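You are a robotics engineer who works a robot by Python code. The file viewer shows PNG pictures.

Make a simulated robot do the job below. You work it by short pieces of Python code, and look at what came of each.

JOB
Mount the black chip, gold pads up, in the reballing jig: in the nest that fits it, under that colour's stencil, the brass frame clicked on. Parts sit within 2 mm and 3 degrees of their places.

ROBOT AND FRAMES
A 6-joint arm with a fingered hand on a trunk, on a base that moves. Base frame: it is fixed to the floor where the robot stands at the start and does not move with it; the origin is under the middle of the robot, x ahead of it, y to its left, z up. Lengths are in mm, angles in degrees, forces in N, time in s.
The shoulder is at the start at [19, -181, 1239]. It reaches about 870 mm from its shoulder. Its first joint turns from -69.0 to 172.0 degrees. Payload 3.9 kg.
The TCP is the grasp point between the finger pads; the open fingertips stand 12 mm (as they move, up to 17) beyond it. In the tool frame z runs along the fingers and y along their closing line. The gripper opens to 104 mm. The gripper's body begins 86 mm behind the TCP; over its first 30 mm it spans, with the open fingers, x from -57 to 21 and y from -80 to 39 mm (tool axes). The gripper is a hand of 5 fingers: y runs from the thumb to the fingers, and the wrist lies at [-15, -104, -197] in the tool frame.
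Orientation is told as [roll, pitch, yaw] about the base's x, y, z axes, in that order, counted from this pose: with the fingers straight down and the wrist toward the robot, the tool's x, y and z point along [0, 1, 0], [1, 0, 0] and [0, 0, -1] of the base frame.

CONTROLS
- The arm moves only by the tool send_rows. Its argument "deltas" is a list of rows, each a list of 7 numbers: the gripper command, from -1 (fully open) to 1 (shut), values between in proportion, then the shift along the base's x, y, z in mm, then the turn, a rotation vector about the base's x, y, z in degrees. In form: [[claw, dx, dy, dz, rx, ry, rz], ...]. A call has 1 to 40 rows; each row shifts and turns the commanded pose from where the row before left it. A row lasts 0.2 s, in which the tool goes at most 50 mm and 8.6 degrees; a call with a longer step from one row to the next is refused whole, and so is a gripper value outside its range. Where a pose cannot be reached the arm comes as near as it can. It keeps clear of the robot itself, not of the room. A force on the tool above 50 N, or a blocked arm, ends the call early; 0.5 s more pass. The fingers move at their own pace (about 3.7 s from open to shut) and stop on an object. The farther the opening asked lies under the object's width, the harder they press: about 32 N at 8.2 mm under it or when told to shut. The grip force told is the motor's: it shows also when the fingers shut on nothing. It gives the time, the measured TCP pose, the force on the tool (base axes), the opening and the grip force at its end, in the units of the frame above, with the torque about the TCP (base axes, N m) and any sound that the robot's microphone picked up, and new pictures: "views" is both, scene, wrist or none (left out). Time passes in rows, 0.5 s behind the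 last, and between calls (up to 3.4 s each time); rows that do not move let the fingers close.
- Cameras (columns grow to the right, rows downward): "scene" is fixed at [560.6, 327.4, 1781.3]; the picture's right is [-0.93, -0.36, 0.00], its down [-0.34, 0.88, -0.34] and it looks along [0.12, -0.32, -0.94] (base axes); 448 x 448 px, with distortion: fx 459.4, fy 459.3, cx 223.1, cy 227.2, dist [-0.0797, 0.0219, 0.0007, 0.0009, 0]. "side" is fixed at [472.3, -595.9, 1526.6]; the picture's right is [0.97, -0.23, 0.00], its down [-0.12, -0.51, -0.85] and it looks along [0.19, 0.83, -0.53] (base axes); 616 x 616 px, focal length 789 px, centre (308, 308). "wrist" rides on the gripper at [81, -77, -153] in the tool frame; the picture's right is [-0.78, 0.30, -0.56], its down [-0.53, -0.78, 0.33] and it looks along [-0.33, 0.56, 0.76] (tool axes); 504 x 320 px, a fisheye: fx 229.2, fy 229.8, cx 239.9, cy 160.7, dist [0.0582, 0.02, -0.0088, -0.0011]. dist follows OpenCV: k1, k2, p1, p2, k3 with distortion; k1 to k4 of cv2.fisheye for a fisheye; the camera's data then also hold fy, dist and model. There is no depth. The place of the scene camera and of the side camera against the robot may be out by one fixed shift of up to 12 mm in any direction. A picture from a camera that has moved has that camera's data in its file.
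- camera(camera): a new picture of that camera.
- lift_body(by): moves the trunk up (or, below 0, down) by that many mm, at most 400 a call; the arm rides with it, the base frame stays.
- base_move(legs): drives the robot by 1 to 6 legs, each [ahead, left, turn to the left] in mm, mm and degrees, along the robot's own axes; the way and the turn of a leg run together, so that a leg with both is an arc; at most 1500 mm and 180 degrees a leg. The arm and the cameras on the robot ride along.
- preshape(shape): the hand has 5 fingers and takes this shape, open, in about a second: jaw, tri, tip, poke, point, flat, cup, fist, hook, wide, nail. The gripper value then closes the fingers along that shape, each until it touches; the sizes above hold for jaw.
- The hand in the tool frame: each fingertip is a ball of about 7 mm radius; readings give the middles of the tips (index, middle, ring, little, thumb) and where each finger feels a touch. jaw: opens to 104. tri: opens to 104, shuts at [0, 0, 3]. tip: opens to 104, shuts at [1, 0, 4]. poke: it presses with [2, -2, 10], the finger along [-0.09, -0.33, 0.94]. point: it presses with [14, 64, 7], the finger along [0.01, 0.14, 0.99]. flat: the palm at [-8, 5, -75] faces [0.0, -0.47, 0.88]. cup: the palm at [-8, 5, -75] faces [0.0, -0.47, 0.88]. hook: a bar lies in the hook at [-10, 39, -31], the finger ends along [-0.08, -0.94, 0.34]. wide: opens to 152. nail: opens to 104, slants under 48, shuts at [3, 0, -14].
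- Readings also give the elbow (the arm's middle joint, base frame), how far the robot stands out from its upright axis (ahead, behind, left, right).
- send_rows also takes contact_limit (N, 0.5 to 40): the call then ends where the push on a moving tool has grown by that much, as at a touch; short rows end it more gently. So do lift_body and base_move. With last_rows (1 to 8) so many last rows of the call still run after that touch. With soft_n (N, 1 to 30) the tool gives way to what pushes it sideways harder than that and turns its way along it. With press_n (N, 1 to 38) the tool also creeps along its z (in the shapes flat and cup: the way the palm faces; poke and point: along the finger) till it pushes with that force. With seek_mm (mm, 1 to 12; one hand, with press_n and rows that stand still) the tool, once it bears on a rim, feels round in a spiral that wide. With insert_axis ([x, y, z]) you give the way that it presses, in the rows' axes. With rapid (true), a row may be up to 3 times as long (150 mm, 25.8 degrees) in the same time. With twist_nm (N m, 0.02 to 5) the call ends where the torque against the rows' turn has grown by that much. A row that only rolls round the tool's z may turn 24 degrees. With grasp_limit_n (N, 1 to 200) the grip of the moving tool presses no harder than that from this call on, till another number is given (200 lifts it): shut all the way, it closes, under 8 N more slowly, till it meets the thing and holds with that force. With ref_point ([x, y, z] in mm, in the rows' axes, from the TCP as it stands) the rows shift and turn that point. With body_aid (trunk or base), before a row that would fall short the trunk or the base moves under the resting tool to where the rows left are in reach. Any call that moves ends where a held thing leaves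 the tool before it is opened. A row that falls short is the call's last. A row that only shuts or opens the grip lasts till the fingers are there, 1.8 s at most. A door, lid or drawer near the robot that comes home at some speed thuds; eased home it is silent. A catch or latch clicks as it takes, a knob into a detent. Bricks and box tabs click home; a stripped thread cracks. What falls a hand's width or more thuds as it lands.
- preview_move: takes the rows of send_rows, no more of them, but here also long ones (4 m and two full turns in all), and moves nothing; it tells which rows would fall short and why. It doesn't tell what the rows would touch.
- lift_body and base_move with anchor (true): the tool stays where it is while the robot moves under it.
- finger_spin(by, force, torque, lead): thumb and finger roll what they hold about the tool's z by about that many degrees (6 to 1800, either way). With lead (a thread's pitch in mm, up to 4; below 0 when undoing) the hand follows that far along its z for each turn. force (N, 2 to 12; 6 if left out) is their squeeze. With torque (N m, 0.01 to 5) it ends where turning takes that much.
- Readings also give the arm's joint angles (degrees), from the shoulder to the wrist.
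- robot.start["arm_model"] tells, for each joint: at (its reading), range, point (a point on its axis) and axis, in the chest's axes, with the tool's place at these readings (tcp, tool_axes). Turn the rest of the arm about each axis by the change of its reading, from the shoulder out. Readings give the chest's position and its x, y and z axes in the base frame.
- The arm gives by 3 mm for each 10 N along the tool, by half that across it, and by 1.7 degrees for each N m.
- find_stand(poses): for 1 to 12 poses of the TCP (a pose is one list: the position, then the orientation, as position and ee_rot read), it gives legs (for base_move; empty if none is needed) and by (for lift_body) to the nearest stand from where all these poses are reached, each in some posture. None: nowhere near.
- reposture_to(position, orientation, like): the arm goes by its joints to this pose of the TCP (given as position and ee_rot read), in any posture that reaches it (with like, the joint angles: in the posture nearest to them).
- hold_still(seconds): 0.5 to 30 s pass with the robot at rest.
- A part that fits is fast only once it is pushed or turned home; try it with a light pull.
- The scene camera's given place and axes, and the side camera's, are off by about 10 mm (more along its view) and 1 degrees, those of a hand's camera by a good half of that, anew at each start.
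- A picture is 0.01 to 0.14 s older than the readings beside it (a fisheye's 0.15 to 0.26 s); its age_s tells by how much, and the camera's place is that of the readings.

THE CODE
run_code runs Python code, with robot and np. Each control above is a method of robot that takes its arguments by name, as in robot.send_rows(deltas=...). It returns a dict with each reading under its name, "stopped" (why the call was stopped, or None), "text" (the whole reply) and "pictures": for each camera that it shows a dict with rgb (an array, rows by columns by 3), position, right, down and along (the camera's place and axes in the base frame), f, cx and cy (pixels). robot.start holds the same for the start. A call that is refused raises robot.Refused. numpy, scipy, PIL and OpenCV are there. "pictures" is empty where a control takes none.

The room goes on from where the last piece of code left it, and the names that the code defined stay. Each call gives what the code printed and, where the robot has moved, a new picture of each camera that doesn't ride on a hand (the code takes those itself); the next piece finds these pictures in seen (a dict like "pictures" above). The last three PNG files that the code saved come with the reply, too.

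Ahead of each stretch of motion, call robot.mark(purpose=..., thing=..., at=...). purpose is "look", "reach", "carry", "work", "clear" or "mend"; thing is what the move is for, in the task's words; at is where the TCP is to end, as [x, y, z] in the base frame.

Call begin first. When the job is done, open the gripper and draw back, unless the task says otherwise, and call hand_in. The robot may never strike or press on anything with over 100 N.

Request:
begin()

```text
The code runs in /workdir/runs/start0.
time_s: 0.0
position: [481.2, -313.6, 1065.1]
ee_rot: [0.2, 0.1, 0.0]
wrist_force: [-0.7, 0.0, -0.5]
moment: [0.0, 0.02, -0.01]
opening: 103.6
finger_force: 0.0
shape: jaw
fingertips: [[5.8, 57.4, 3.1], [-10.6, 58.5, 3.7], [-28.1, 58.3, 0.0], [-43.2, 57.2, -19.2], [0.5, -58.7, 1.8]]
joint angles: [33.9, 26.6, 0.0, 123.8, 29.4, -114.9, 15.8]
elbow: [202.5, -327.7, 1004.0]
trunk travel left (down, up): [-344.0, 113.0]
robot x, y, heading: [-1.7, 1.6, 0.0]
stands out: [556.0, 284.0, 284.0, 402.0]
chest position: [-19.0, -2.9, 1239.7]
chest axes: [[0.9993, 0.0001, -0.0364], [0.0, 1.0, 0.0029], [0.0364, -0.0029, 0.9993]]
at 0 s; pictures: scene, side
```

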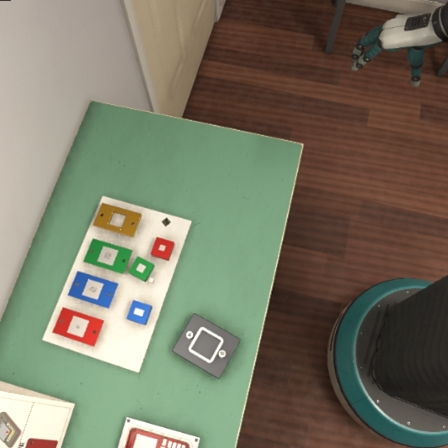

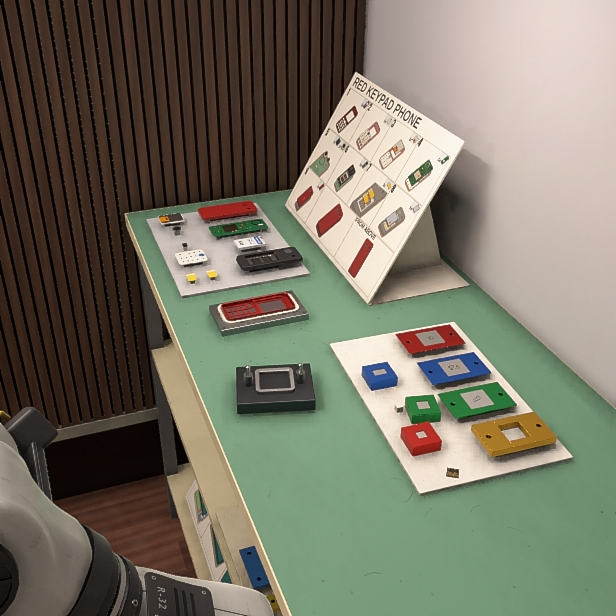

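```python
import numpy as np, cv2
from PIL import Image
print(robot.start.keys())
for k,v in robot.start.items():
    if k not in('pictures','text'): print(k,v)
P=robot.start['pictures']
for n,p in P.items():
    print(n,{k:v for k,v in p.items() if k!='rgb'})
def save(a,name,box=None,s=1):
    im=Image.fromarray(np.asarray(a).astype(np.uint8))
    if box: im=im.crop(box)
    im=im.resize((int(im.width*s),int(im.height*s)),Image.BICUBIC); im.save(name)
save(P['side']['rgb'],'a.png',(320,300,600,510),4.5)
save(P['scene']['rgb'],'b.png',(30,180,260,400),5)
w=robot.camera(camera='wrist')
print({k:v for k,v in w['pictures']['wrist'].items() if k!='rgb'})
save(w['pictures']['wrist']['rgb'],'c.png',None,2)
```

```text
dict_keys(['stopped', 'text', 'time_s', 'position', 'ee_rot', 'wrist_force', 'moment', 'opening', 'finger_force', 'shape', 'fingertips', 'joint angles', 'elbow', 'trunk travel left (down, up)', 'robot x, y, heading', 'stands out', 'chest position', 'chest axes', 'pictures', 'arm_model'])
stopped None
time_s 0.0
position [481.2, -313.6, 1065.1]
ee_rot [0.2, 0.1, 0.0]
wrist_force [-0.7, 0.0, -0.5]
moment [0.0, 0.02, -0.01]
opening 103.6
finger_force 0.0
shape jaw
fingertips [[5.8, 57.4, 3.1], [-10.6, 58.5, 3.7], [-28.1, 58.3, 0.0], [-43.2, 57.2, -19.2], [0.5, -58.7, 1.8]]
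joint angles [33.9, 26.6, 0.0, 123.8, 29.4, -114.9, 15.8]
elbow [202.5, -327.7, 1004.0]
trunk travel left (down, up) [-344.0, 113.0]
robot x, y, heading [-1.7, 1.6, 0.0]
stands out [556.0, 284.0, 284.0, 402.0]
chest position [-19.0, -2.9, 1239.7]
chest axes [[0.9993, 0.0001, -0.0364], [0.0, 1.0, 0.0029], [0.0364, -0.0029, 0.9993]]
arm_model {'at': [33.86, 26.59, 0.0, 123.82, 29.35, -114.91, 15.85], 'range': [[-66.0, 170.0], [-23.0, 147.0], [0.0, 0.0], [2.0, 144.0], [-164.0, 164.0], [-115.0, 115.0], [-172.0, 172.0]], 'point': [[38.6, -108.0, 1.4], [38.6, -177.7, 1.6], [88.1, -222.4, -72.0], [228.5, -326.6, -226.9], [294.6, -313.3, -151.0], [392.5, -320.8, 40.4], [427.2, -321.0, -2.3]], 'axis': [[-0.0001, -1.0, 0.0029], [-0.8298, -0.0015, -0.5581], [0.0, 0.0, 0.0], [-0.25, -0.8931, 0.374], [0.4115, 0.2517, 0.876], [0.2117, -0.9612, 0.1767], [0.6307, -0.0038, -0.776]], 'slides': [False, False, False, False, False, False, False], 'tcp': [504.1, -306.7, -153.0], 'tool_axes': [[0.0002, 1.0, -0.0047], [0.9993, 0.0, 0.0366], [0.0366, -0.0047, -0.9993]]}
scene {'position': array([ 560.6,  327.4, 1781.3]), 'right': array([-0.9316, -0.3634,  0.    ]), 'down': array([-0.3414,  0.8753, -0.3424]), 'along': array([ 0.1244, -0.319 , -0.9395]), 'f': 459.4, 'cx': 223.1, 'cy': 227.2, 'fy': 459.3, 'dist': array([-0.0797,  0.0219,  0.0007,  0.0009,  0.    ]), 'model': 'radial', 'age_s': 0.083}
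wrist {'position': array([ 403. , -233.1, 1217.6]), 'right': array([ 0.2972, -0.7762,  0.5561]), 'down': array([-0.7778, -0.5345, -0.3304]), 'along': array([ 0.5537, -0.3343, -0.7626]), 'f': 229.2, 'cx': 239.9, 'cy': 160.7, 'fy': 229.8, 'dist': array([ 0.0582,  0.02  , -0.0088, -0.0011]), 'model': 'fisheye', 'age_s': 0.24}
side {'position': array([ 472.3, -595.9, 1526.6]), 'right': array([ 0.9743, -0.2252,  0.    ]), 'down': array([-0.1182, -0.5115, -0.8511]), 'along': array([ 0.1917,  0.8293, -0.525 ]), 'f': 789.3, 'cx': 308.0, 'cy': 308.0, 'age_s': 0.058}
{'position': array([ 403. , -233.1, 1217.6]), 'right': array([ 0.2972, -0.7762,  0.5561]), 'down': array([-0.7778, -0.5345, -0.3304]), 'along': array([ 0.5537, -0.3343, -0.7626]), 'f': 229.2, 'cx': 239.9, 'cy': 160.7, 'fy': 229.8, 'dist': array([ 0.0582,  0.02  , -0.0088, -0.0011]), 'model': 'fisheye', 'age_s': 0.24}
at 0 s; pictures: a.png, b.png, c.png
```

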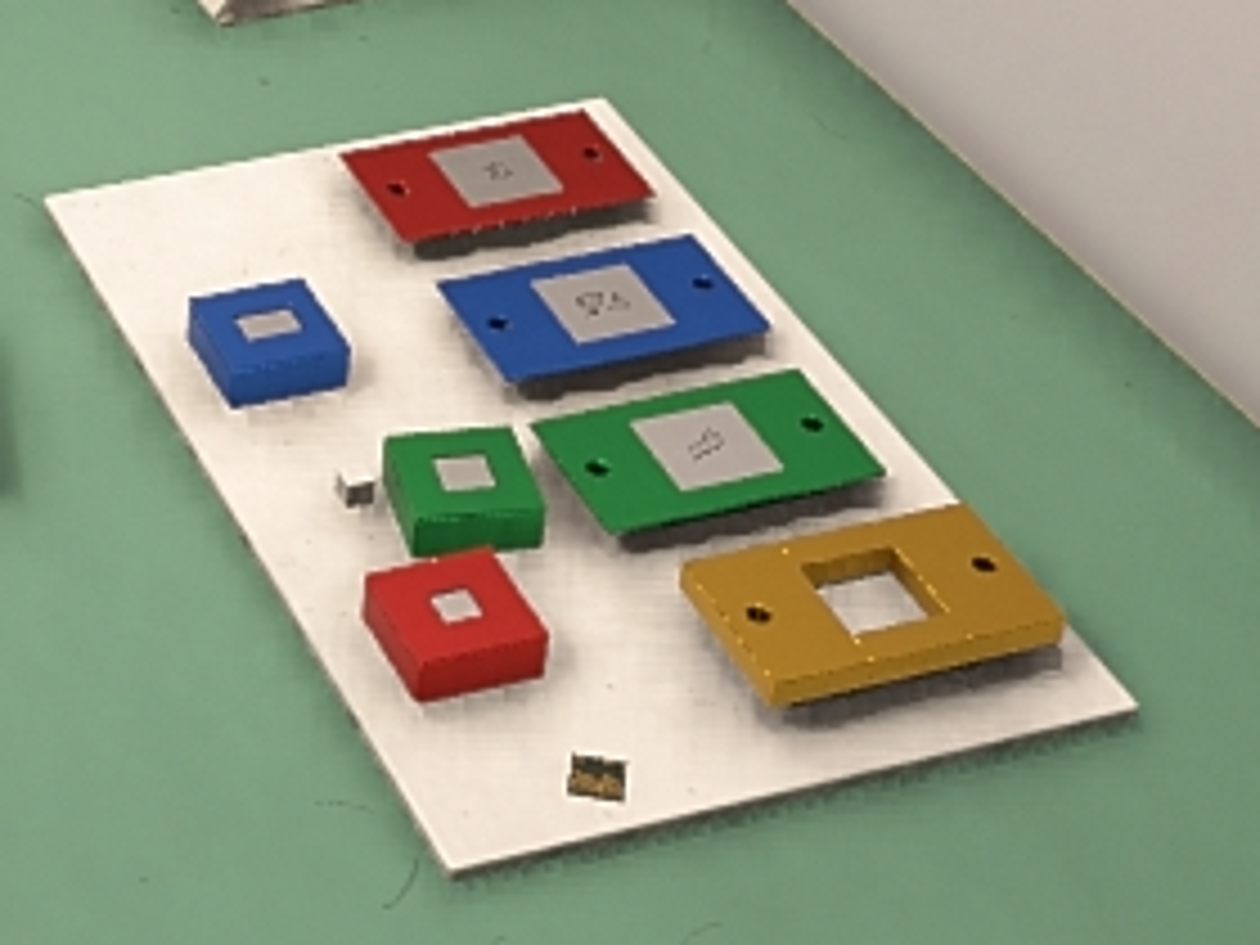

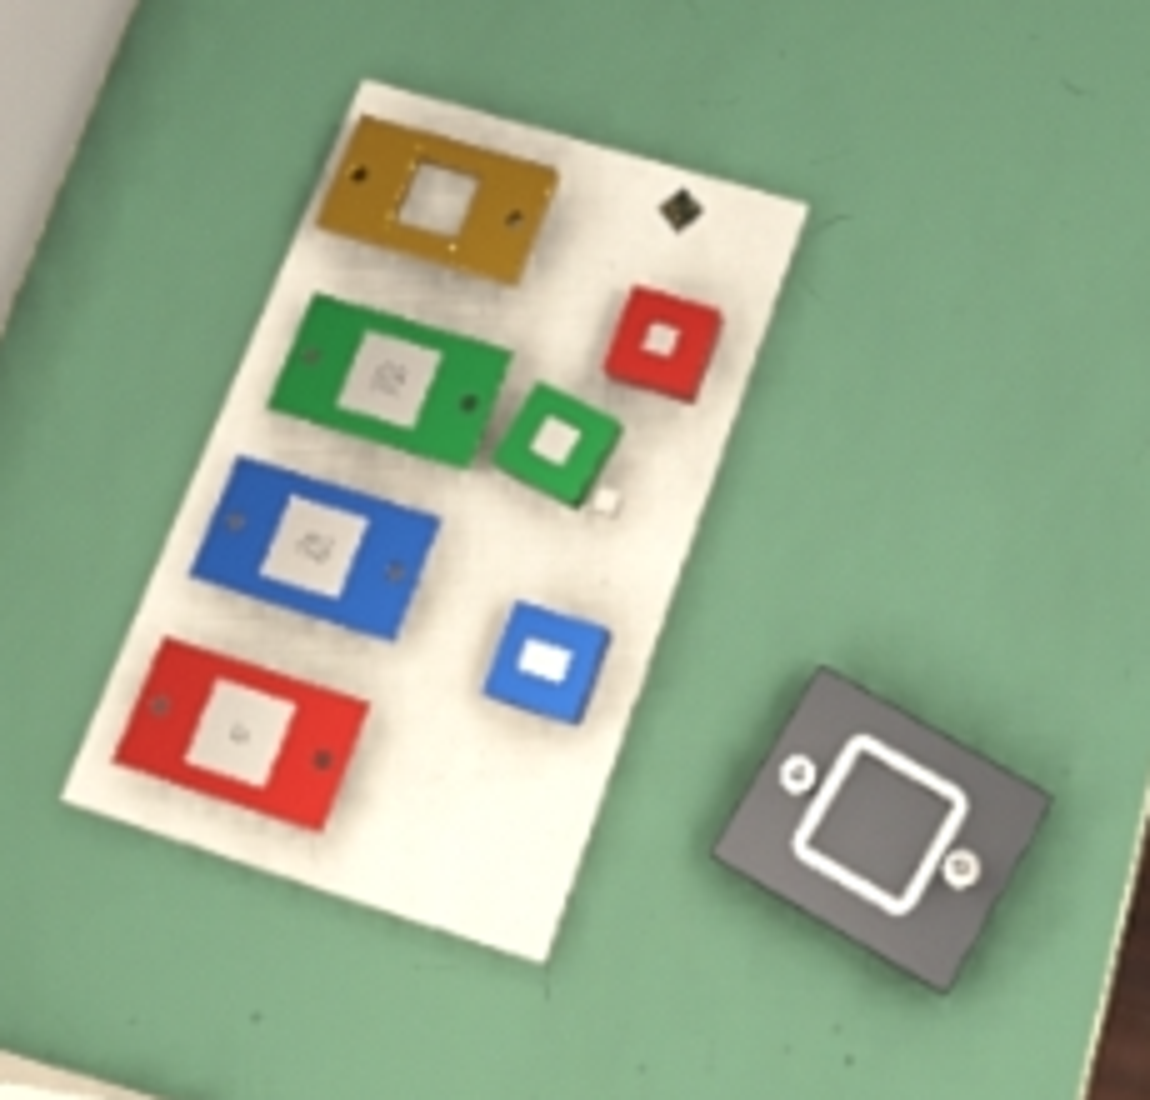

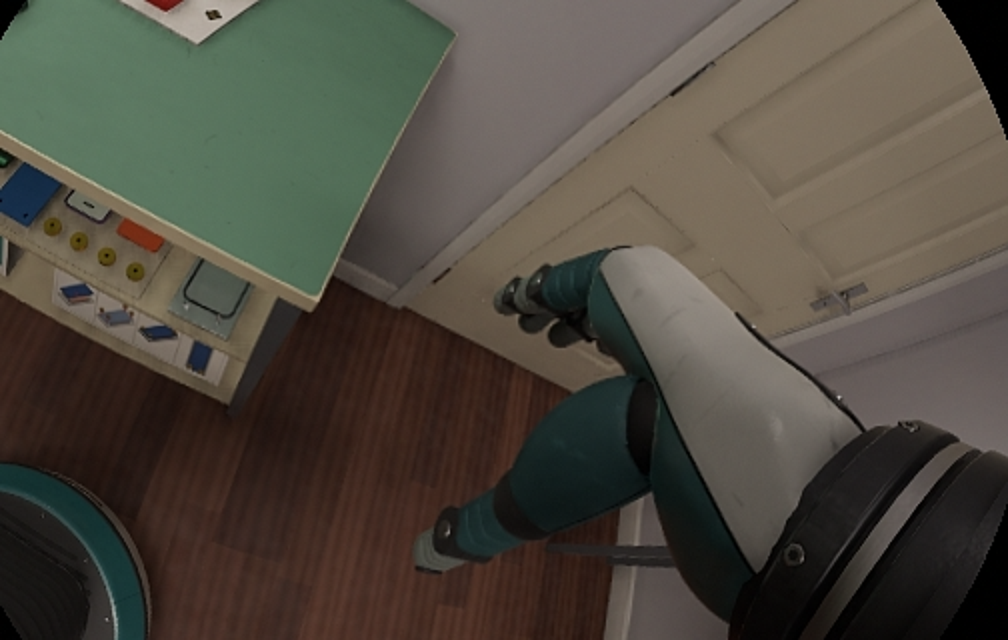

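```python
def grab(cam,n=8):
    L=[]
    for i in range(n):
        p=robot.camera(camera=cam)['pictures'][cam]; L.append(p['rgb'].astype(float))
    p=dict(p); p['stack']=L; p['rgb']=np.mean(L,0); return p
import time
t=time.time()
S0=grab('scene',10); D0=grab('side',10); W0=grab('wrist',6)
print(time.time()-t, np.std(S0['stack'],0).mean(), np.std(D0['stack'],0).mean())
def ray(p,u,v):
    K=np.array([[p['f'],0,p['cx']],[0,p.get('fy',p['f']),p['cy']],[0,0,1]])
    pt=np.array([[[u,v]]],float)
    if p.get('model')=='fisheye': x,y=cv2.fisheye.undistortPoints(pt,K,np.array(p['dist']))[0,0]
    elif 'dist' in p: x,y=cv2.undistortPoints(pt,K,np.array(p['dist']))[0,0]
    else: x,y=(u-p['cx'])/p['f'],(v-p['cy'])/p['f']
    d=p['right']*x+p['down']*y+p['along']; return np.array(p['position'],float),d/np.linalg.norm(d)
def proj(p,X):
    X=np.atleast_2d(np.array(X,float))-p['position']
    c=np.stack([X@p['right'],X@p['down'],X@p['along']],1)
    K=np.array([[p['f'],0,p['cx']],[0,p.get('fy',p['f']),p['cy']],[0,0,1]])
    if p.get('model')=='fisheye': return cv2.fisheye.projectPoints(c[None],np.zeros(3),np.zeros(3),K,np.array(p['dist']))[0][0]
    return cv2.projectPoints(c,np.zeros(3),np.zeros(3),K,np.array(p.get('dist',np.zeros(5))))[0][:,0]
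def tri(rs):
    A=np.zeros((3,3));b=np.zeros(3)
    for o,d in rs:
        M=np.eye(3)-np.outer(d,d);A+=M;b+=M@o
    X=np.linalg.solve(A,b)
    return X,[np.linalg.norm(np.cross(X-o,d)) for o,d in rs]
def onz(p,u,v,z):
    o,d=ray(p,u,v); return o+d*(z-o[2])/d[2]
np.set_printoptions(precision=2,suppress=True)
sa=lambda x,y:(320+x/4.5-.5,300+y/4.5-.5)
sb=lambda x,y:(30+x/5-.5,180+y/5-.5)
for n,a,b in [('mat1',(450,872),(809,205)),('mat2',(1138,707),(363,79)),('mat3',(603,97),(62,798)),('mat4',(45,198),(545,963)),('chip',(597,777),(681,209)),('red',(457,606),(661,339)),('green',(465,472),(555,440)),('blue',(268,323),(545,661)),('fh1',(758,614),(514,217)),('fh2',(984,565),(359,175)),('gh1',(597,468),(469,403)),('gh2',(811,424),(311,355)),('bh1',(497,323),(394,571)),('bh2',(703,284),(235,521)),('rh1',(397,189),(322,759)),('rh2',(592,153),(160,705)),('cube',(353,480),(606,500))]:
    print(n,*tri([ray(D0,*sa(*a)),ray(S0,*sb(*b))]))
save(D0['rgb'],'a.png',(385,385,485,490),10)
save(S0['rgb'],'b.png',(115,205,195,330),9)
save(D0['rgb'],'c.png',(225,345,330,425),10)
```

```text
9.647529602050781 0.711971535976477 0.6940119269970793
mat1 [750.3   25.87 861.44] [np.float64(1.158678766121649), np.float64(1.1586787661213833)]
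mat2 [955.8   42.81 861.42] [np.float64(1.8586498820124315), np.float64(1.8586498820123871)]
mat3 [930.47 366.97 860.99] [np.float64(1.8371141286336587), np.float64(1.8371141286334478)]
mat4 [725.65 351.82 859.53] [np.float64(1.1436222044807414), np.float64(1.143622204480807)]
chip [799.9   48.27 863.5 ] [np.float64(1.5226727568070473), np.float64(1.5226727568072163)]
red [781.11 107.82 876.42] [np.float64(1.4733853437090727), np.float64(1.4733853437092883)]
green [803.84 163.16 876.49] [np.float64(1.637729134116896), np.float64(1.6377291341166926)]
blue [770.04 246.6  876.03] [np.float64(1.6079645529478046), np.float64(1.6079645529477922)]
fh1 [859.36  82.32 880.04] [np.float64(1.914250729411998), np.float64(1.9142507294119944)]
fh2 [930.13  88.72 878.73] [np.float64(1.6102073066641083), np.float64(1.6102073066644285)]
gh1 [844.57 161.19 872.3 ] [np.float64(1.8140420413677798), np.float64(1.814042041367682)]
gh2 [915.1  166.79 872.15] [np.float64(2.041404156374596), np.float64(2.041404156374391)]
bh1 [842.15 236.01 872.07] [np.float64(2.4480127445676385), np.float64(2.4480127445678)]
bh2 [912.64 241.48 871.69] [np.float64(1.9653163817771564), np.float64(1.9653163817770627)]
rh1 [836.35 314.12 871.6 ] [np.float64(2.220416970102555), np.float64(2.220416970102552)]
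rh2 [906.42 319.38 871.97] [np.float64(1.9811940096946408), np.float64(1.9811940096941234)]
cube [775.47 177.05 867.95] [np.float64(2.29620153841882), np.float64(2.29620153841897)]
at 0 s; pictures: a.png, b.png, c.png
```

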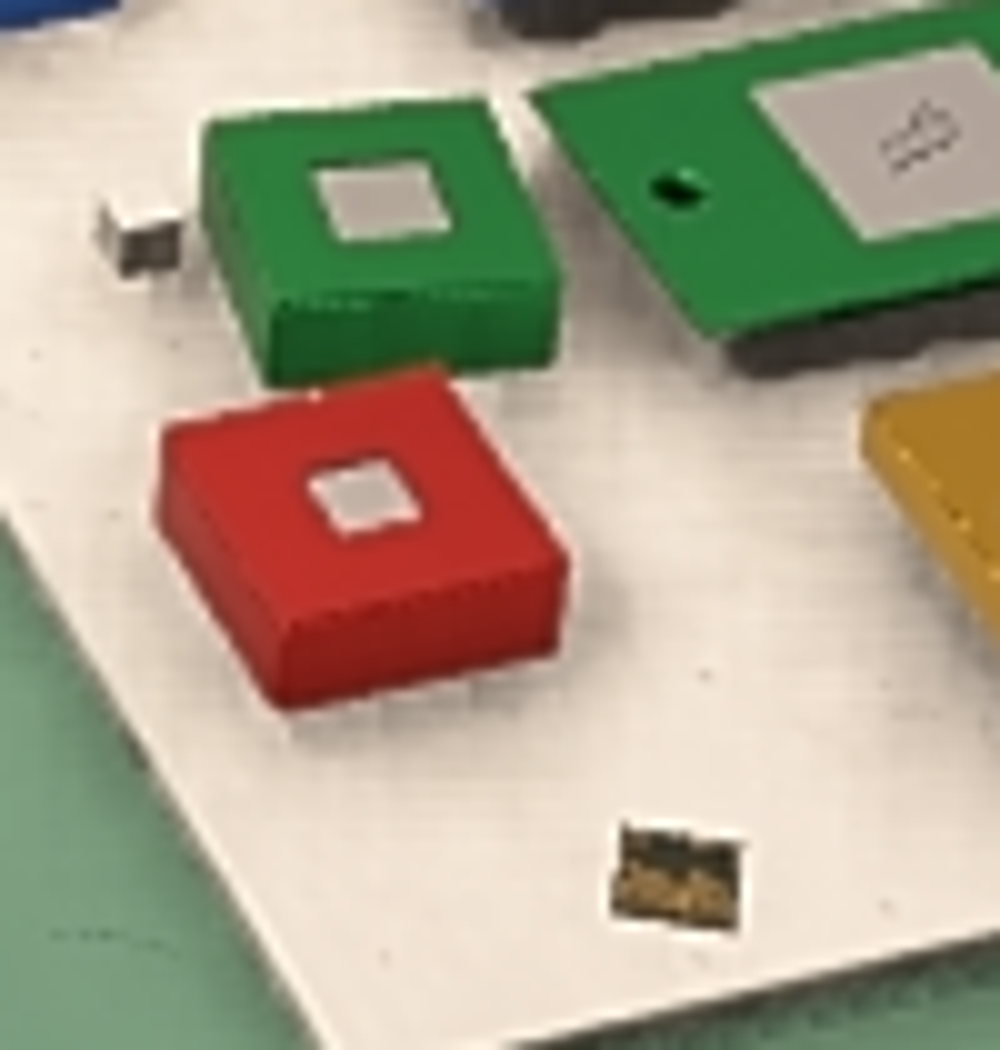

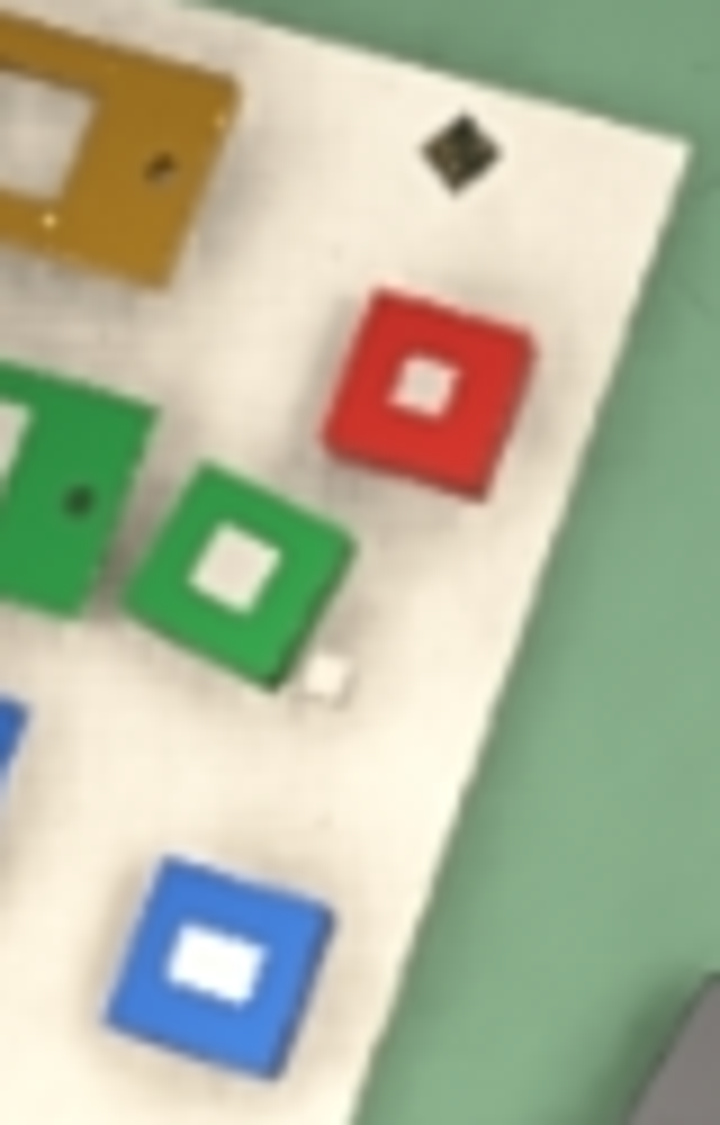

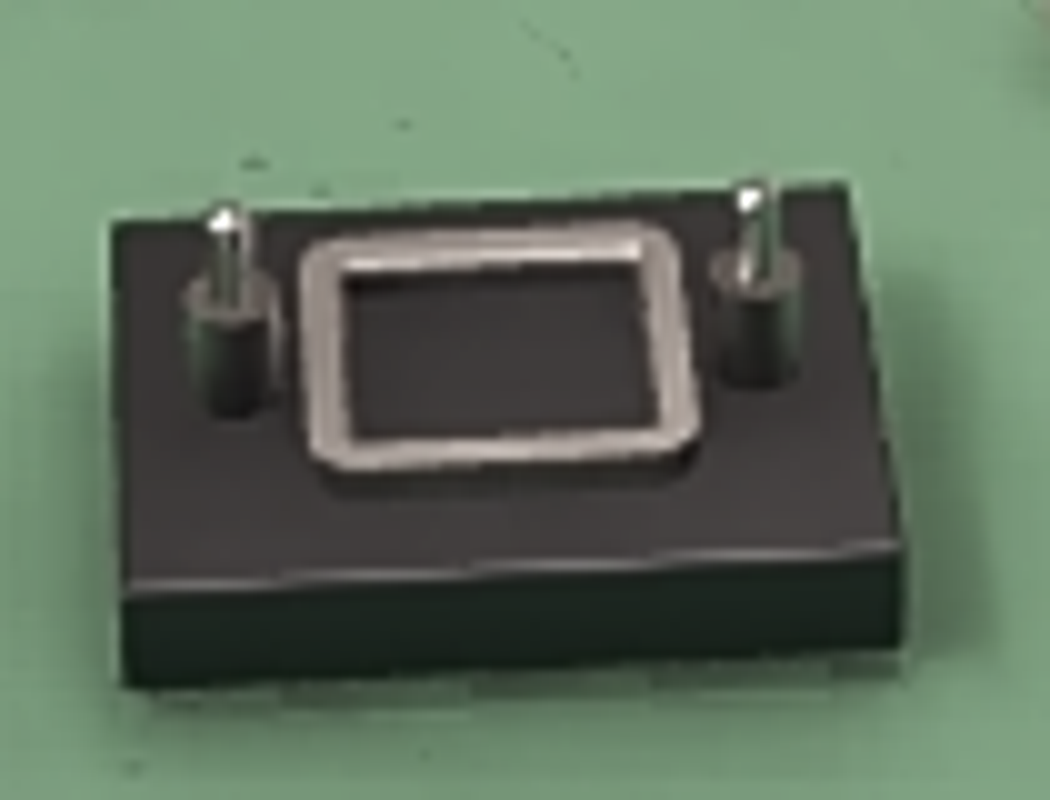

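```python
from PIL import ImageDraw
def ortho(p,cx,cy,z,half,s,yaw=0,grid=None,interp=cv2.INTER_CUBIC):
    # image right = +x', up = +y'
    hx,hy=(half,half) if np.isscalar(half) else half
    nx,ny=int(2*hx*s),int(2*hy*s)
    gx,gy=np.meshgrid((np.arange(nx)+.5)/s-hx,hy-(np.arange(ny)+.5)/s)
    c,sn=np.cos(np.radians(yaw)),np.sin(np.radians(yaw))
    X=np.stack([cx+c*gx-sn*gy,cy+sn*gx+c*gy,np.full(gx.shape,z)],-1).reshape(-1,3)
    uv=projf(p,X).reshape(ny,nx,2).astype(np.float32)
    im=np.clip(cv2.remap(np.asarray(p['rgb'],np.float32),uv[...,0],uv[...,1],interp),0,255).astype(np.uint8)
    if grid:
        for g in np.arange(-200,201,grid):
            for h in np.arange(-200,201,grid):
                cv2.circle(im,(int((g+hx)*s),int((hy-h)*s)),2 if (g or h) else 4,(0,255,255),-1)
    return im
def projf(p,X):
    X=np.atleast_2d(np.array(X,float))-p['position']
    a,b,c=X@p['right'],X@p['down'],X@p['along']
    if p.get('model')=='fisheye':
        r=np.hypot(a,b)+1e-12; th=np.arctan2(r,c); k=p['dist']; t2=th*th
        td=th*(1+t2*(k[0]+t2*(k[1]+t2*(k[2]+t2*k[3])))); x,y=a*td/r,b*td/r
    else:
        x,y=a/c,b/c
        if 'dist' in p:
            k1,k2,p1,p2,k3=p['dist'];r2=x*x+y*y;f=1+k1*r2+k2*r2*r2+k3*r2**3
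            x,y=x*f+2*p1*x*y+p2*(r2+2*x*x),y*f+p1*(r2+2*y*y)+2*p2*x*y
    return np.stack([p['f']*x+p['cx'],p.get('fy',p['f'])*y+p['cy']],1)
rows=[]
for p in (S0,D0):
    rows.append(np.hstack([ortho(p,*c,28,7,grid=5) for c in [(800,48,862.5),(781,108,876),(804,163,876),(770,246.6,876)]]))
save(np.vstack(rows),'a.png')
sc=lambda x,y:(225+x/10-.5,345+y/10-.5)
for n,a,b in [('pinL',(229,210),(960,867)),('pinR',(752,190),(797,773)),('j1',(122,588),(1052,797)),('j2',(903,545),(822,665)),('j3',(848,184),(711,853)),('j4',(112,224),(945,993))]:
    print(n,*tri([ray(D0,*sc(*a)),ray(S0,*sb(*b))]))
save(np.hstack([ortho(p,625,240,880,70,5,grid=10) for p in (S0,D0)]),'b.png')
save(ortho(S0,650,200,860,(450,450),1.1,grid=100),'c.png')
```

```text
pinL [588.21 262.29 904.12] [np.float64(1.0744446618195531), np.float64(1.0744446618195527)]
pinR [657.99 252.44 903.1 ] [np.float64(1.0786551698080848), np.float64(1.0786551698079745)]
j1 [565.93 222.4  874.56] [np.float64(0.7534409876160546), np.float64(0.753440987616334)]
j2 [668.25 207.57 875.05] [np.float64(0.959931941057024), np.float64(0.9599319410567364)]
j3 [680.27 290.31 874.07] [np.float64(1.205598490882831), np.float64(1.2055984908831048)]
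j4 [577.44 305.55 873.01] [np.float64(1.1525902132794148), np.float64(1.1525902132793464)]
at 0 s; pictures: a.png, b.png, c.png
```

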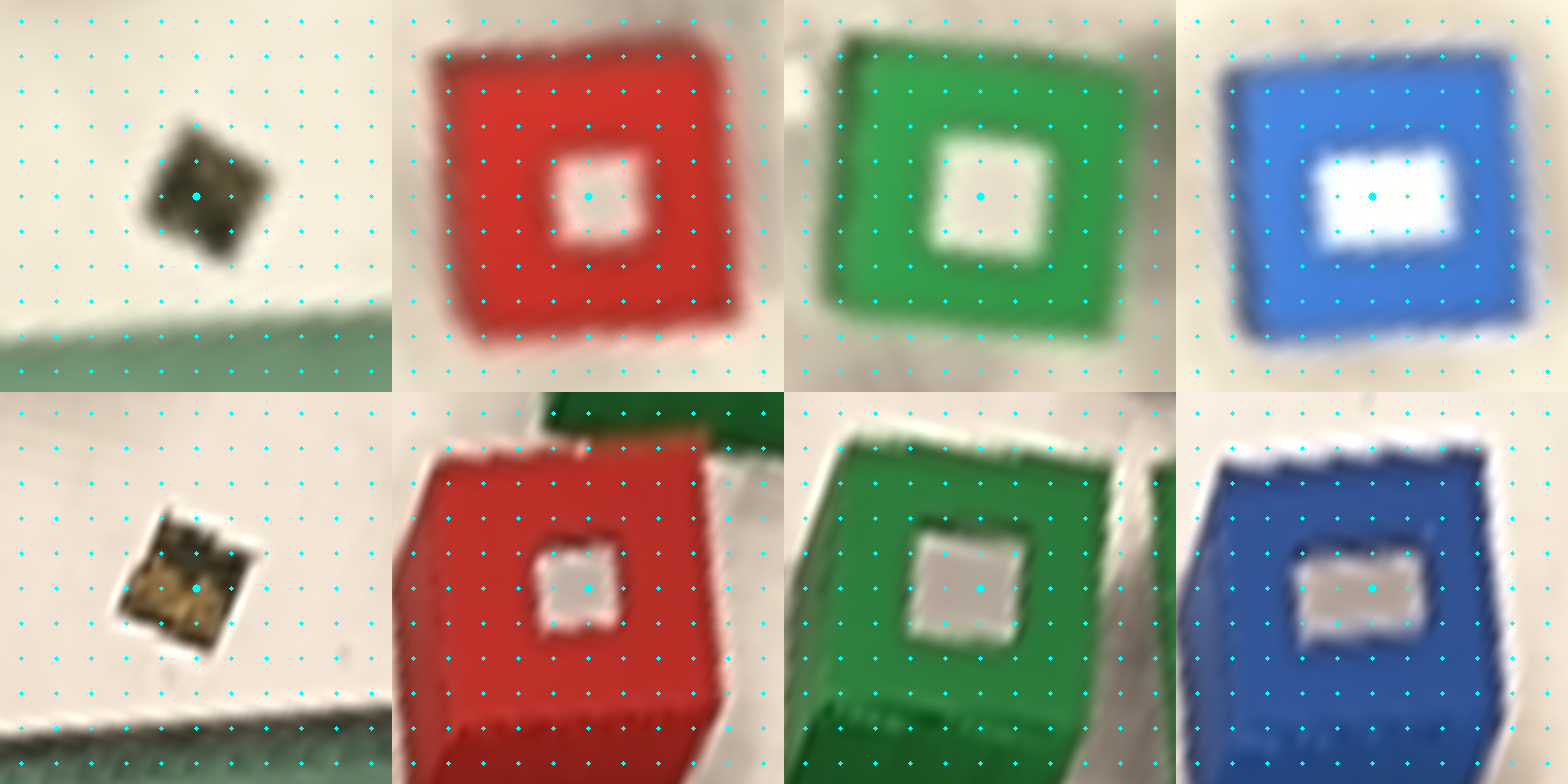

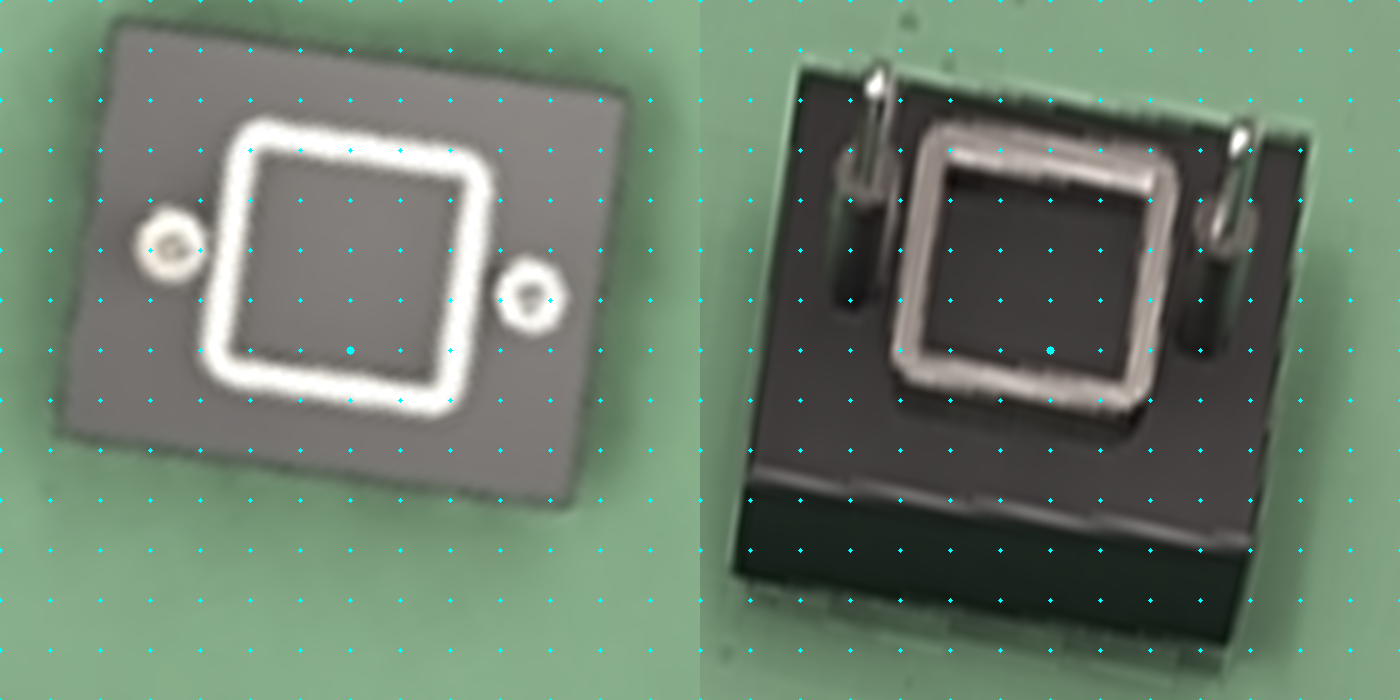

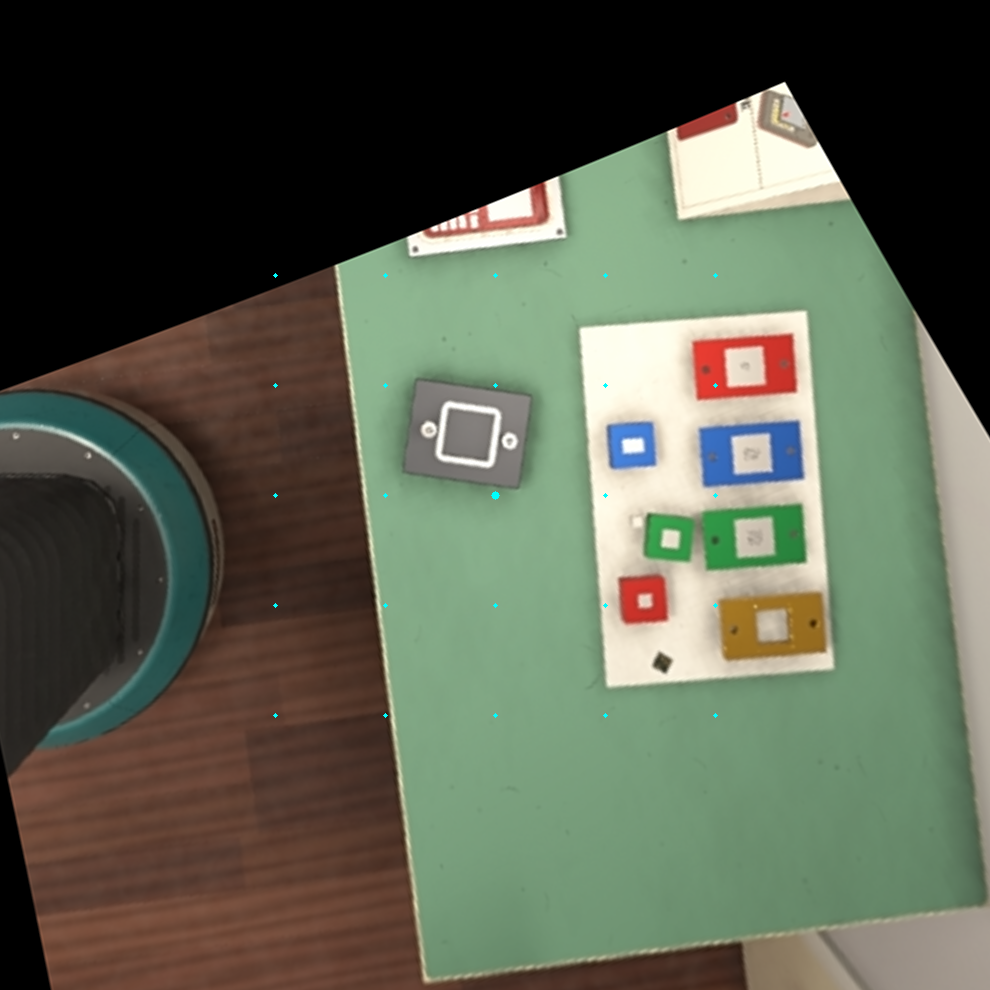

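```python
from scipy.spatial.transform import Rotation as Ro
from scipy.optimize import least_squares
R0=np.array([[0,1,0],[1,0,0],[0,0,-1]],float).T
def Rof(e): return Ro.from_euler('xyz',e,degrees=True).as_matrix()@R0
poses=[[804,163,872,0,0,84],[623,257,888,0,0,82],[800,48,855,0,0,62],[880,164,872,0,0,94.5],[895,85,876,0,0,95],[623,257,960,0,0,82],[804,163,960,0,0,84],[895,85,950,0,0,95]]
r=robot.find_stand(poses=poses); print(r['text'])
AM=robot.start['arm_model']
def fk(q):
    T=np.eye(4); pts=[]
    for i in range(7):
        p=np.array(AM['point'][i]); pts.append((T@np.r_[p,1])[:3])
        if i==2: continue
        R=Ro.from_rotvec(np.array(AM['axis'][i])*np.radians(q[i]-AM['at'][i])).as_matrix()
        M=np.eye(4);M[:3,:3]=R;M[:3,3]=p-R@p;T=T@M
    return (T@np.r_[AM['tcp'],1])[:3],T[:3,:3]@np.array(AM['tool_axes']).T,np.array(pts)
CA=np.array(robot.start['chest axes']).T; CP=np.array(robot.start['chest position'])
def ik(pos,e,base,up=0,q0=None):
    Rb=Ro.from_euler('z',base[2],degrees=True).as_matrix()
    C=Rb@CA; c=Rb@CP+np.array([base[0],base[1],up])
    pt=C.T@(np.array(pos)-c); Rt=C.T@Rof(e)
    idx=[0,1,3,4,5,6]; lo=np.array(AM['range'])[idx,0];hi=np.array(AM['range'])[idx,1]
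    def f(x):
        q=np.zeros(7);q[idx]=x;p,R,_=fk(q)
        return np.r_[p-pt,200*Ro.from_matrix(R@Rt.T).as_rotvec()]
    s=least_squares(f,np.clip(np.array(AM['at'] if q0 is None else q0)[idx],lo+1,hi-1),bounds=(lo,hi))
    q=np.zeros(7);q[idx]=s.x
    return q,np.linalg.norm(s.fun),fk(q)[2]@C.T+c
for base,up in [((220,-50,60),0),((220,-50,60),60),((210,0,45),0),((210,0,45),60),((220,-100,75),60),((200,50,45),30)]:
    print(base,up)
    for p in poses:
        q,e,pts=ik(p[:3],p[3:],base,up); print('  ',p,q.round(0),round(e,1),pts[3].round(0))
```

```text
legs: [[225.0, -150.0, 0.0], [0.0, 0.0, 60.0]]
by: -100.0
(220, -50, 60) 0
   [804, 163, 872, 0, 0, 84] [  9.  47.   0. 102.  58. -70. -15.] 0.0 [ 624. -193. 1018.]
   [623, 257, 888, 0, 0, 82] [ 14.   2.   0. 119.  15. -95. -16.] 0.0 [445. -46. 922.]
   [800, 48, 855, 0, 0, 62] [-35.  82.   0. 112.  38. -31.  46.] 21.4 [ 668. -291. 1183.]
   [880, 164, 872, 0, 0, 94.5] [ 28.  44.   0.  76.  66. -78. -44.] 0.0 [ 650. -125. 1037.]
   [895, 85, 876, 0, 0, 95] [ 15.  59.   0.  80.  83. -71. -47.] 0.0 [ 664. -206. 1078.]
   [623, 257, 960, 0, 0, 82] [  22.    2.    0.  124.   16. -108.  -12.] 0.0 [469.  -9. 938.]
   [804, 163, 960, 0, 0, 84] [ 13.  56.   0. 109.  66. -74.  -7.] 0.0 [ 657. -205. 1065.]
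   [895, 85, 950, 0, 0, 95] [ 16.  67.   0.  86.  89. -73. -40.] 0.0 [ 680. -223. 1119.]
(220, -50, 60) 60
   [804, 163, 872, 0, 0, 84] [  9.  40.   0.  95.  54. -66. -22.] 0.0 [ 600. -179. 1051.]
   [623, 257, 888, 0, 0, 82] [  9.   2.   0. 112.  15. -84. -18.] 0.0 [430. -68. 975.]
   [800, 48, 855, 0, 0, 62] [-27.  63.   0. 108.  40. -35.  25.] 0.0 [ 619. -311. 1154.]
   [880, 164, 872, 0, 0, 94.5] [ 28.  39.   0.  67.  63. -73. -51.] 0.0 [ 637. -109. 1082.]
   [895, 85, 876, 0, 0, 95] [ 17.  51.   0.  72.  78. -69. -54.] 0.0 [ 651. -183. 1108.]
   [623, 257, 960, 0, 0, 82] [ 15.   2.   0. 120.  15. -97. -15.] 0.0 [449. -40. 984.]
   [804, 163, 960, 0, 0, 84] [ 10.  50.   0. 105.  60. -71. -12.] 0.0 [ 635. -198. 1092.]
   [895, 85, 950, 0, 0, 95] [ 15.  60.   0.  81.  84. -71. -45.] 0.0 [ 668. -210. 1145.]
(210, 0, 45) 0
   [804, 163, 872, 0, 0, 84] [ 26.  25.   0.  93.  47. -86. -33.] 0.0 [ 555. -106.  977.]
   [623, 257, 888, 0, 0, 82] [ 18. -13.   0. 114.   9. -99. -33.] 0.0 [382.  21. 937.]
   [800, 48, 855, 0, 0, 62] [  0.  47.   0. 110.  50. -65.  -3.] 0.0 [ 539. -268. 1012.]
   [880, 164, 872, 0, 0, 94.5] [ 45.  25.   0.  62.  51. -87. -57.] 0.0 [ 611.  -54. 1040.]
   [895, 85, 876, 0, 0, 95] [ 40.  35.   0.  65.  62. -89. -60.] 0.0 [ 620. -116. 1044.]
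   [623, 257, 960, 0, 0, 82] [  26.  -14.    0.  118.    7. -111.  -30.] 0.0 [404.  55. 958.]
   [804, 163, 960, 0, 0, 84] [ 32.  28.   0. 100.  51. -96. -25.] 0.0 [ 584. -102. 1002.]
   [895, 85, 950, 0, 0, 95] [ 43.  38.   0.  73.  64. -96. -52.] 0.0 [ 633. -123. 1063.]
(210, 0, 45) 60
   [804, 163, 872, 0, 0, 84] [ 24.  22.   0.  86.  45. -79. -39.] 0.0 [ 540. -102. 1026.]
   [623, 257, 888, 0, 0, 82] [ 13. -11.   0. 108.  10. -89. -35.] 0.0 [370.  -2. 987.]
   [800, 48, 855, 0, 0, 62] [  1.  39.   0. 102.  46. -61. -11.] 0.0 [ 515. -244. 1041.]
   [880, 164, 872, 0, 0, 94.5] [ 45.  23.   0.  51.  50. -80. -65.] 0.0 [ 607.  -43. 1099.]
   [895, 85, 876, 0, 0, 95] [ 40.  32.   0.  55.  59. -83. -68.] 0.0 [ 615. -101. 1098.]
   [623, 257, 960, 0, 0, 82] [  19.  -13.    0.  115.    9. -101.  -33.] 0.0 [ 385.   27. 1000.]
   [804, 163, 960, 0, 0, 84] [ 28.  26.   0.  96.  48. -89. -30.] 0.0 [ 564. -106. 1044.]
   [895, 85, 950, 0, 0, 95] [ 40.  36.   0.  67.  62. -90. -58.] 0.0 [ 622. -119. 1107.]
(220, -100, 75) 60
   [804, 163, 872, 0, 0, 84] [-16.  65.   0.  99.  64. -39.  -1.] 0.0 [ 686. -220. 1159.]
   [623, 257, 888, 0, 0, 82] [  2.  21.   0. 115.  21. -76.   2.] 0.0 [ 522. -129.  990.]
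   [800, 48, 855, 0, 0, 62] [-55.  81.   0.  92. -21. -11. 113.] 33.9 [ 709. -237. 1247.]
   [880, 164, 872, 0, 0, 94.5] [  7.  59.   0.  73.  83. -56. -42.] 0.0 [ 685. -159. 1132.]
   [895, 85, 876, 0, 0, 95] [-17.  77.   0.  75. 114. -42. -55.] 0.0 [ 712. -207. 1218.]
   [623, 257, 960, 0, 0, 82] [  7.  26.   0. 123.  26. -87.   8.] 0.0 [ 554. -114. 1005.]
   [804, 163, 960, 0, 0, 84] [-22.  88.   0. 103.  79. -34.   7.] 22.2 [ 725. -192. 1276.]
   [895, 85, 950, 0, 0, 95] [-35. 100.   0.  70. 156. -40. -73.] 13.7 [ 730. -156. 1327.]
(200, 50, 45) 30
   [804, 163, 872, 0, 0, 84] [ 20.  33.   0.  93.  55. -80. -36.] 0.0 [ 547. -111. 1012.]
   [623, 257, 888, 0, 0, 82] [ 11.  -3.   0. 118.  19. -96. -30.] 0.0 [385.   3. 947.]
   [800, 48, 855, 0, 0, 62] [ -9.  56.   0. 106.  58. -51.  -5.] 0.0 [ 532. -263. 1083.]
   [880, 164, 872, 0, 0, 94.5] [ 41.  30.   0.  60.  57. -85. -62.] 0.0 [ 603.  -38. 1066.]
   [895, 85, 876, 0, 0, 95] [ 37.  40.   0.  60.  66. -86. -67.] 0.0 [ 612.  -93. 1078.]
   [623, 257, 960, 0, 0, 82] [  18.   -3.    0.  125.   19. -109.  -26.] 0.0 [412.  33. 959.]
   [804, 163, 960, 0, 0, 84] [ 24.  38.   0. 101.  60. -88. -27.] 0.0 [ 575. -120. 1040.]
   [895, 85, 950, 0, 0, 95] [ 38.  44.   0.  69.  70. -92. -58.] 0.0 [ 621. -109. 1095.]
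at 0 s; pictures: scene, side
```

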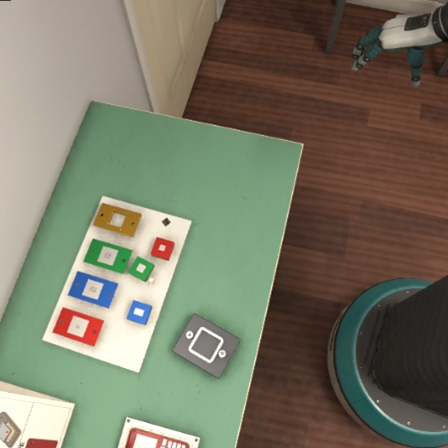

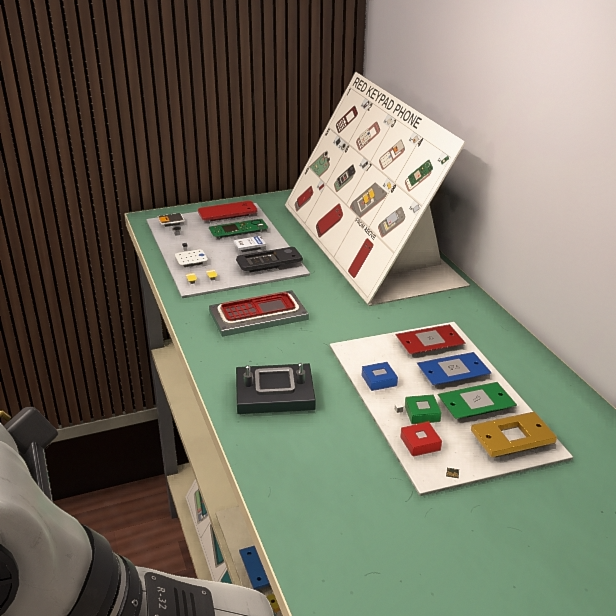

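```python
def rel(p,base):
    Rb=Ro.from_euler('z',base[2],degrees=True).as_matrix()
    return np.r_[Rb.T@(np.array(p[:3])-[base[0],base[1],0]),p[3]-base[2]]
path=[[804,163,930,84],[804,163,870,84],[804,163,930,84],[623,257,930,82],[623,257,885,82],[623,257,930,82],[800,48,910,62],[800,48,850,62],[800,48,910,62],[623,257,930,82],[623,257,875,82],[623,257,930,82],[880,164,930,94.5],[880,164,868,94.5],[880,164,930,94.5],[623,257,940,82],[895,85,930,95],[895,85,872,95],[895,85,930,95],[623,257,940,82]]
for base in [(210,0,45),(210,-60,48),(220,-100,52),(225,-150,60)]:
    cur=np.r_[robot.start['position'],0];rows=[]
    for p in path[:12]:
        q=rel(p,base);d=q-cur;cur=q;rows.append([-1,*d[:3],0,0,d[3]])
    print(base,robot.preview_move(deltas=[[float(x) for x in r] for r in rows])['text'])
    cur=np.r_[robot.start['position'],0];rows=[]
    for p in path[11:]:
        q=rel(p,base);d=q-cur;cur=q;rows.append([-1,*d[:3],0,0,d[3]])
    print(base,robot.preview_move(deltas=[[float(x) for x in r] for r in rows])['text'])
    for p in poses[:5]:
        q,e,pts=ik(p[:3],p[3:],base,0); print('  ',p,q.round(0),round(e,1),pts[3].round(0),np.linalg.norm(pts[3][:2]-base[:2]).round())
```

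```text
(210, 0, 45) would fall short: row 4, 5, 6, 10, 11, 12 (row 4: the arm would meet the robot's body; short by 17.0 mm and 0.0 degrees; another posture of the arm reaches the last pose; with body_aid the robot looks for a place from which the rows are in reach)
fingertips at the last pose, as now bent (base frame): [[515.0, -68.0, 929.0], [526.0, -81.0, 928.0], [536.0, -95.0, 932.0], [543.0, -108.0, 951.0], [425.0, -144.0, 930.0]]
(210, 0, 45) would fall short: row 1, 5, 9 (row 1: the arm would meet the robot's body; short by 25.0 mm and 4.0 degrees; another posture of the arm reaches the last pose; with body_aid the robot looks for a place from which the rows are in reach)
fingertips at the last pose, as now bent (base frame): [[515.0, -68.0, 939.0], [526.0, -81.0, 938.0], [536.0, -95.0, 942.0], [543.0, -108.0, 961.0], [425.0, -144.0, 940.0]]
   [804, 163, 872, 0, 0, 84] [ 26.  25.   0.  93.  47. -86. -33.] 0.0 [ 555. -106.  977.] 361.0
   [623, 257, 888, 0, 0, 82] [ 18. -13.   0. 114.   9. -99. -33.] 0.0 [382.  21. 937.] 173.0
   [800, 48, 855, 0, 0, 62] [  0.  47.   0. 110.  50. -65.  -3.] 0.0 [ 539. -268. 1012.] 424.0
   [880, 164, 872, 0, 0, 94.5] [ 45.  25.   0.  62.  51. -87. -57.] 0.0 [ 611.  -54. 1040.] 405.0
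   [895, 85, 876, 0, 0, 95] [ 40.  35.   0.  65.  62. -89. -60.] 0.0 [ 620. -116. 1044.] 427.0
(210, -60, 48) would fall short: row 4, 5, 6, 10, 11, 12 (row 4: the arm would meet the robot's body; short by 21.0 mm and 0.0 degrees; another posture of the arm reaches the last pose; with body_aid the robot looks for a place from which the rows are in reach)
fingertips at the last pose, as now bent (base frame): [[555.0, -55.0, 929.0], [565.0, -69.0, 928.0], [575.0, -83.0, 932.0], [581.0, -96.0, 951.0], [461.0, -126.0, 930.0]]
(210, -60, 48) would fall short: row 1, 5, 9 (row 1: the arm would meet the robot's body; short by 34.0 mm and 4.0 degrees; another posture of the arm reaches the last pose; with body_aid the robot looks for a place from which the rows are in reach)
fingertips at the last pose, as now bent (base frame): [[555.0, -55.0, 939.0], [565.0, -69.0, 938.0], [575.0, -83.0, 942.0], [581.0, -96.0, 961.0], [461.0, -126.0, 940.0]]
   [804, 163, 872, 0, 0, 84] [ 31.  20.   0.  88.  41. -86. -33.] 0.0 [ 558. -112.  980.] 352.0
   [623, 257, 888, 0, 0, 82] [ 23. -15.   0. 105.   5. -95. -31.] 0.0 [388.  -3. 952.] 187.0
   [800, 48, 855, 0, 0, 62] [  7.  38.   0. 107.  42. -71.  -3.] 0.0 [ 542. -263.  981.] 389.0
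   [880, 164, 872, 0, 0, 94.5] [ 50.  22.   0.  55.  47. -84. -57.] 0.0 [ 615.  -66. 1055.] 405.0
   [895, 85, 876, 0, 0, 95] [ 43.  32.   0.  62.  57. -87. -58.] 0.0 [ 626. -131. 1047.] 422.0
(220, -100, 52) would fall short: row 4, 5, 6, 10, 11, 12 (row 4: the arm would meet the robot's body; short by 18.0 mm and 0.0 degrees; another posture of the arm reaches the last pose; with body_aid the robot looks for a place from which the rows are in reach)
fingertips at the last pose, as now bent (base frame): [[575.0, -61.0, 929.0], [584.0, -76.0, 928.0], [593.0, -90.0, 932.0], [598.0, -104.0, 951.0], [476.0, -125.0, 930.0]]
(220, -100, 52) would fall short: row 1, 5, 9 (row 1: the arm would meet the robot's body; short by 30.0 mm and 3.0 degrees; another posture of the arm reaches the last pose; with body_aid the robot looks for a place from which the rows are in reach)
fingertips at the last pose, as now bent (base frame): [[575.0, -61.0, 939.0], [584.0, -76.0, 938.0], [593.0, -90.0, 942.0], [598.0, -104.0, 961.0], [476.0, -125.0, 940.0]]
   [804, 163, 872, 0, 0, 84] [ 30.  20.   0.  88.  39. -84. -29.] 0.0 [ 570. -128.  980.] 352.0
   [623, 257, 888, 0, 0, 82] [ 25. -15.   0. 102.   3. -92. -27.] 0.0 [401. -24. 956.] 197.0
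   [800, 48, 855, 0, 0, 62] [  6.  37.   0. 108.  38. -72.   1.] 0.0 [ 560. -278.  976.] 384.0
   [880, 164, 872, 0, 0, 94.5] [ 48.  23.   0.  56.  46. -83. -53.] 0.0 [ 625.  -85. 1051.] 405.0
   [895, 85, 876, 0, 0, 95] [ 40.  33.   0.  66.  57. -85. -53.] 0.0 [ 637. -156. 1040.] 421.0
(225, -150, 60) every row is in reach
fingertips at the last pose, as now bent (base frame): [[601.0, -112.0, 929.0], [608.0, -127.0, 928.0], [615.0, -143.0, 932.0], [619.0, -157.0, 951.0], [495.0, -161.0, 930.0]]
(225, -150, 60) every row is in reach
fingertips at the last pose, as now bent (base frame): [[601.0, -112.0, 939.0], [608.0, -127.0, 938.0], [615.0, -143.0, 942.0], [619.0, -158.0, 961.0], [495.0, -161.0, 940.0]]
   [804, 163, 872, 0, 0, 84] [ 28.  26.   0.  88.  40. -80. -23.] 0.0 [ 594. -157.  985.] 369.0
   [623, 257, 888, 0, 0, 82] [ 27.  -9.   0.  99.   5. -89. -19.] 0.0 [431. -56. 955.] 227.0
   [800, 48, 855, 0, 0, 62] [  1.  43.   0. 109.  37. -67.  12.] 0.0 [ 600. -313.  997.] 409.0
   [880, 164, 872, 0, 0, 94.5] [ 46.  28.   0.  58.  49. -80. -49.] 0.0 [ 639. -110. 1049.] 416.0
   [895, 85, 876, 0, 0, 95] [ 35.  40.   0.  69.  62. -81. -47.] 0.0 [ 656. -190. 1041.] 433.0
at 0 s; pictures: scene, side
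```

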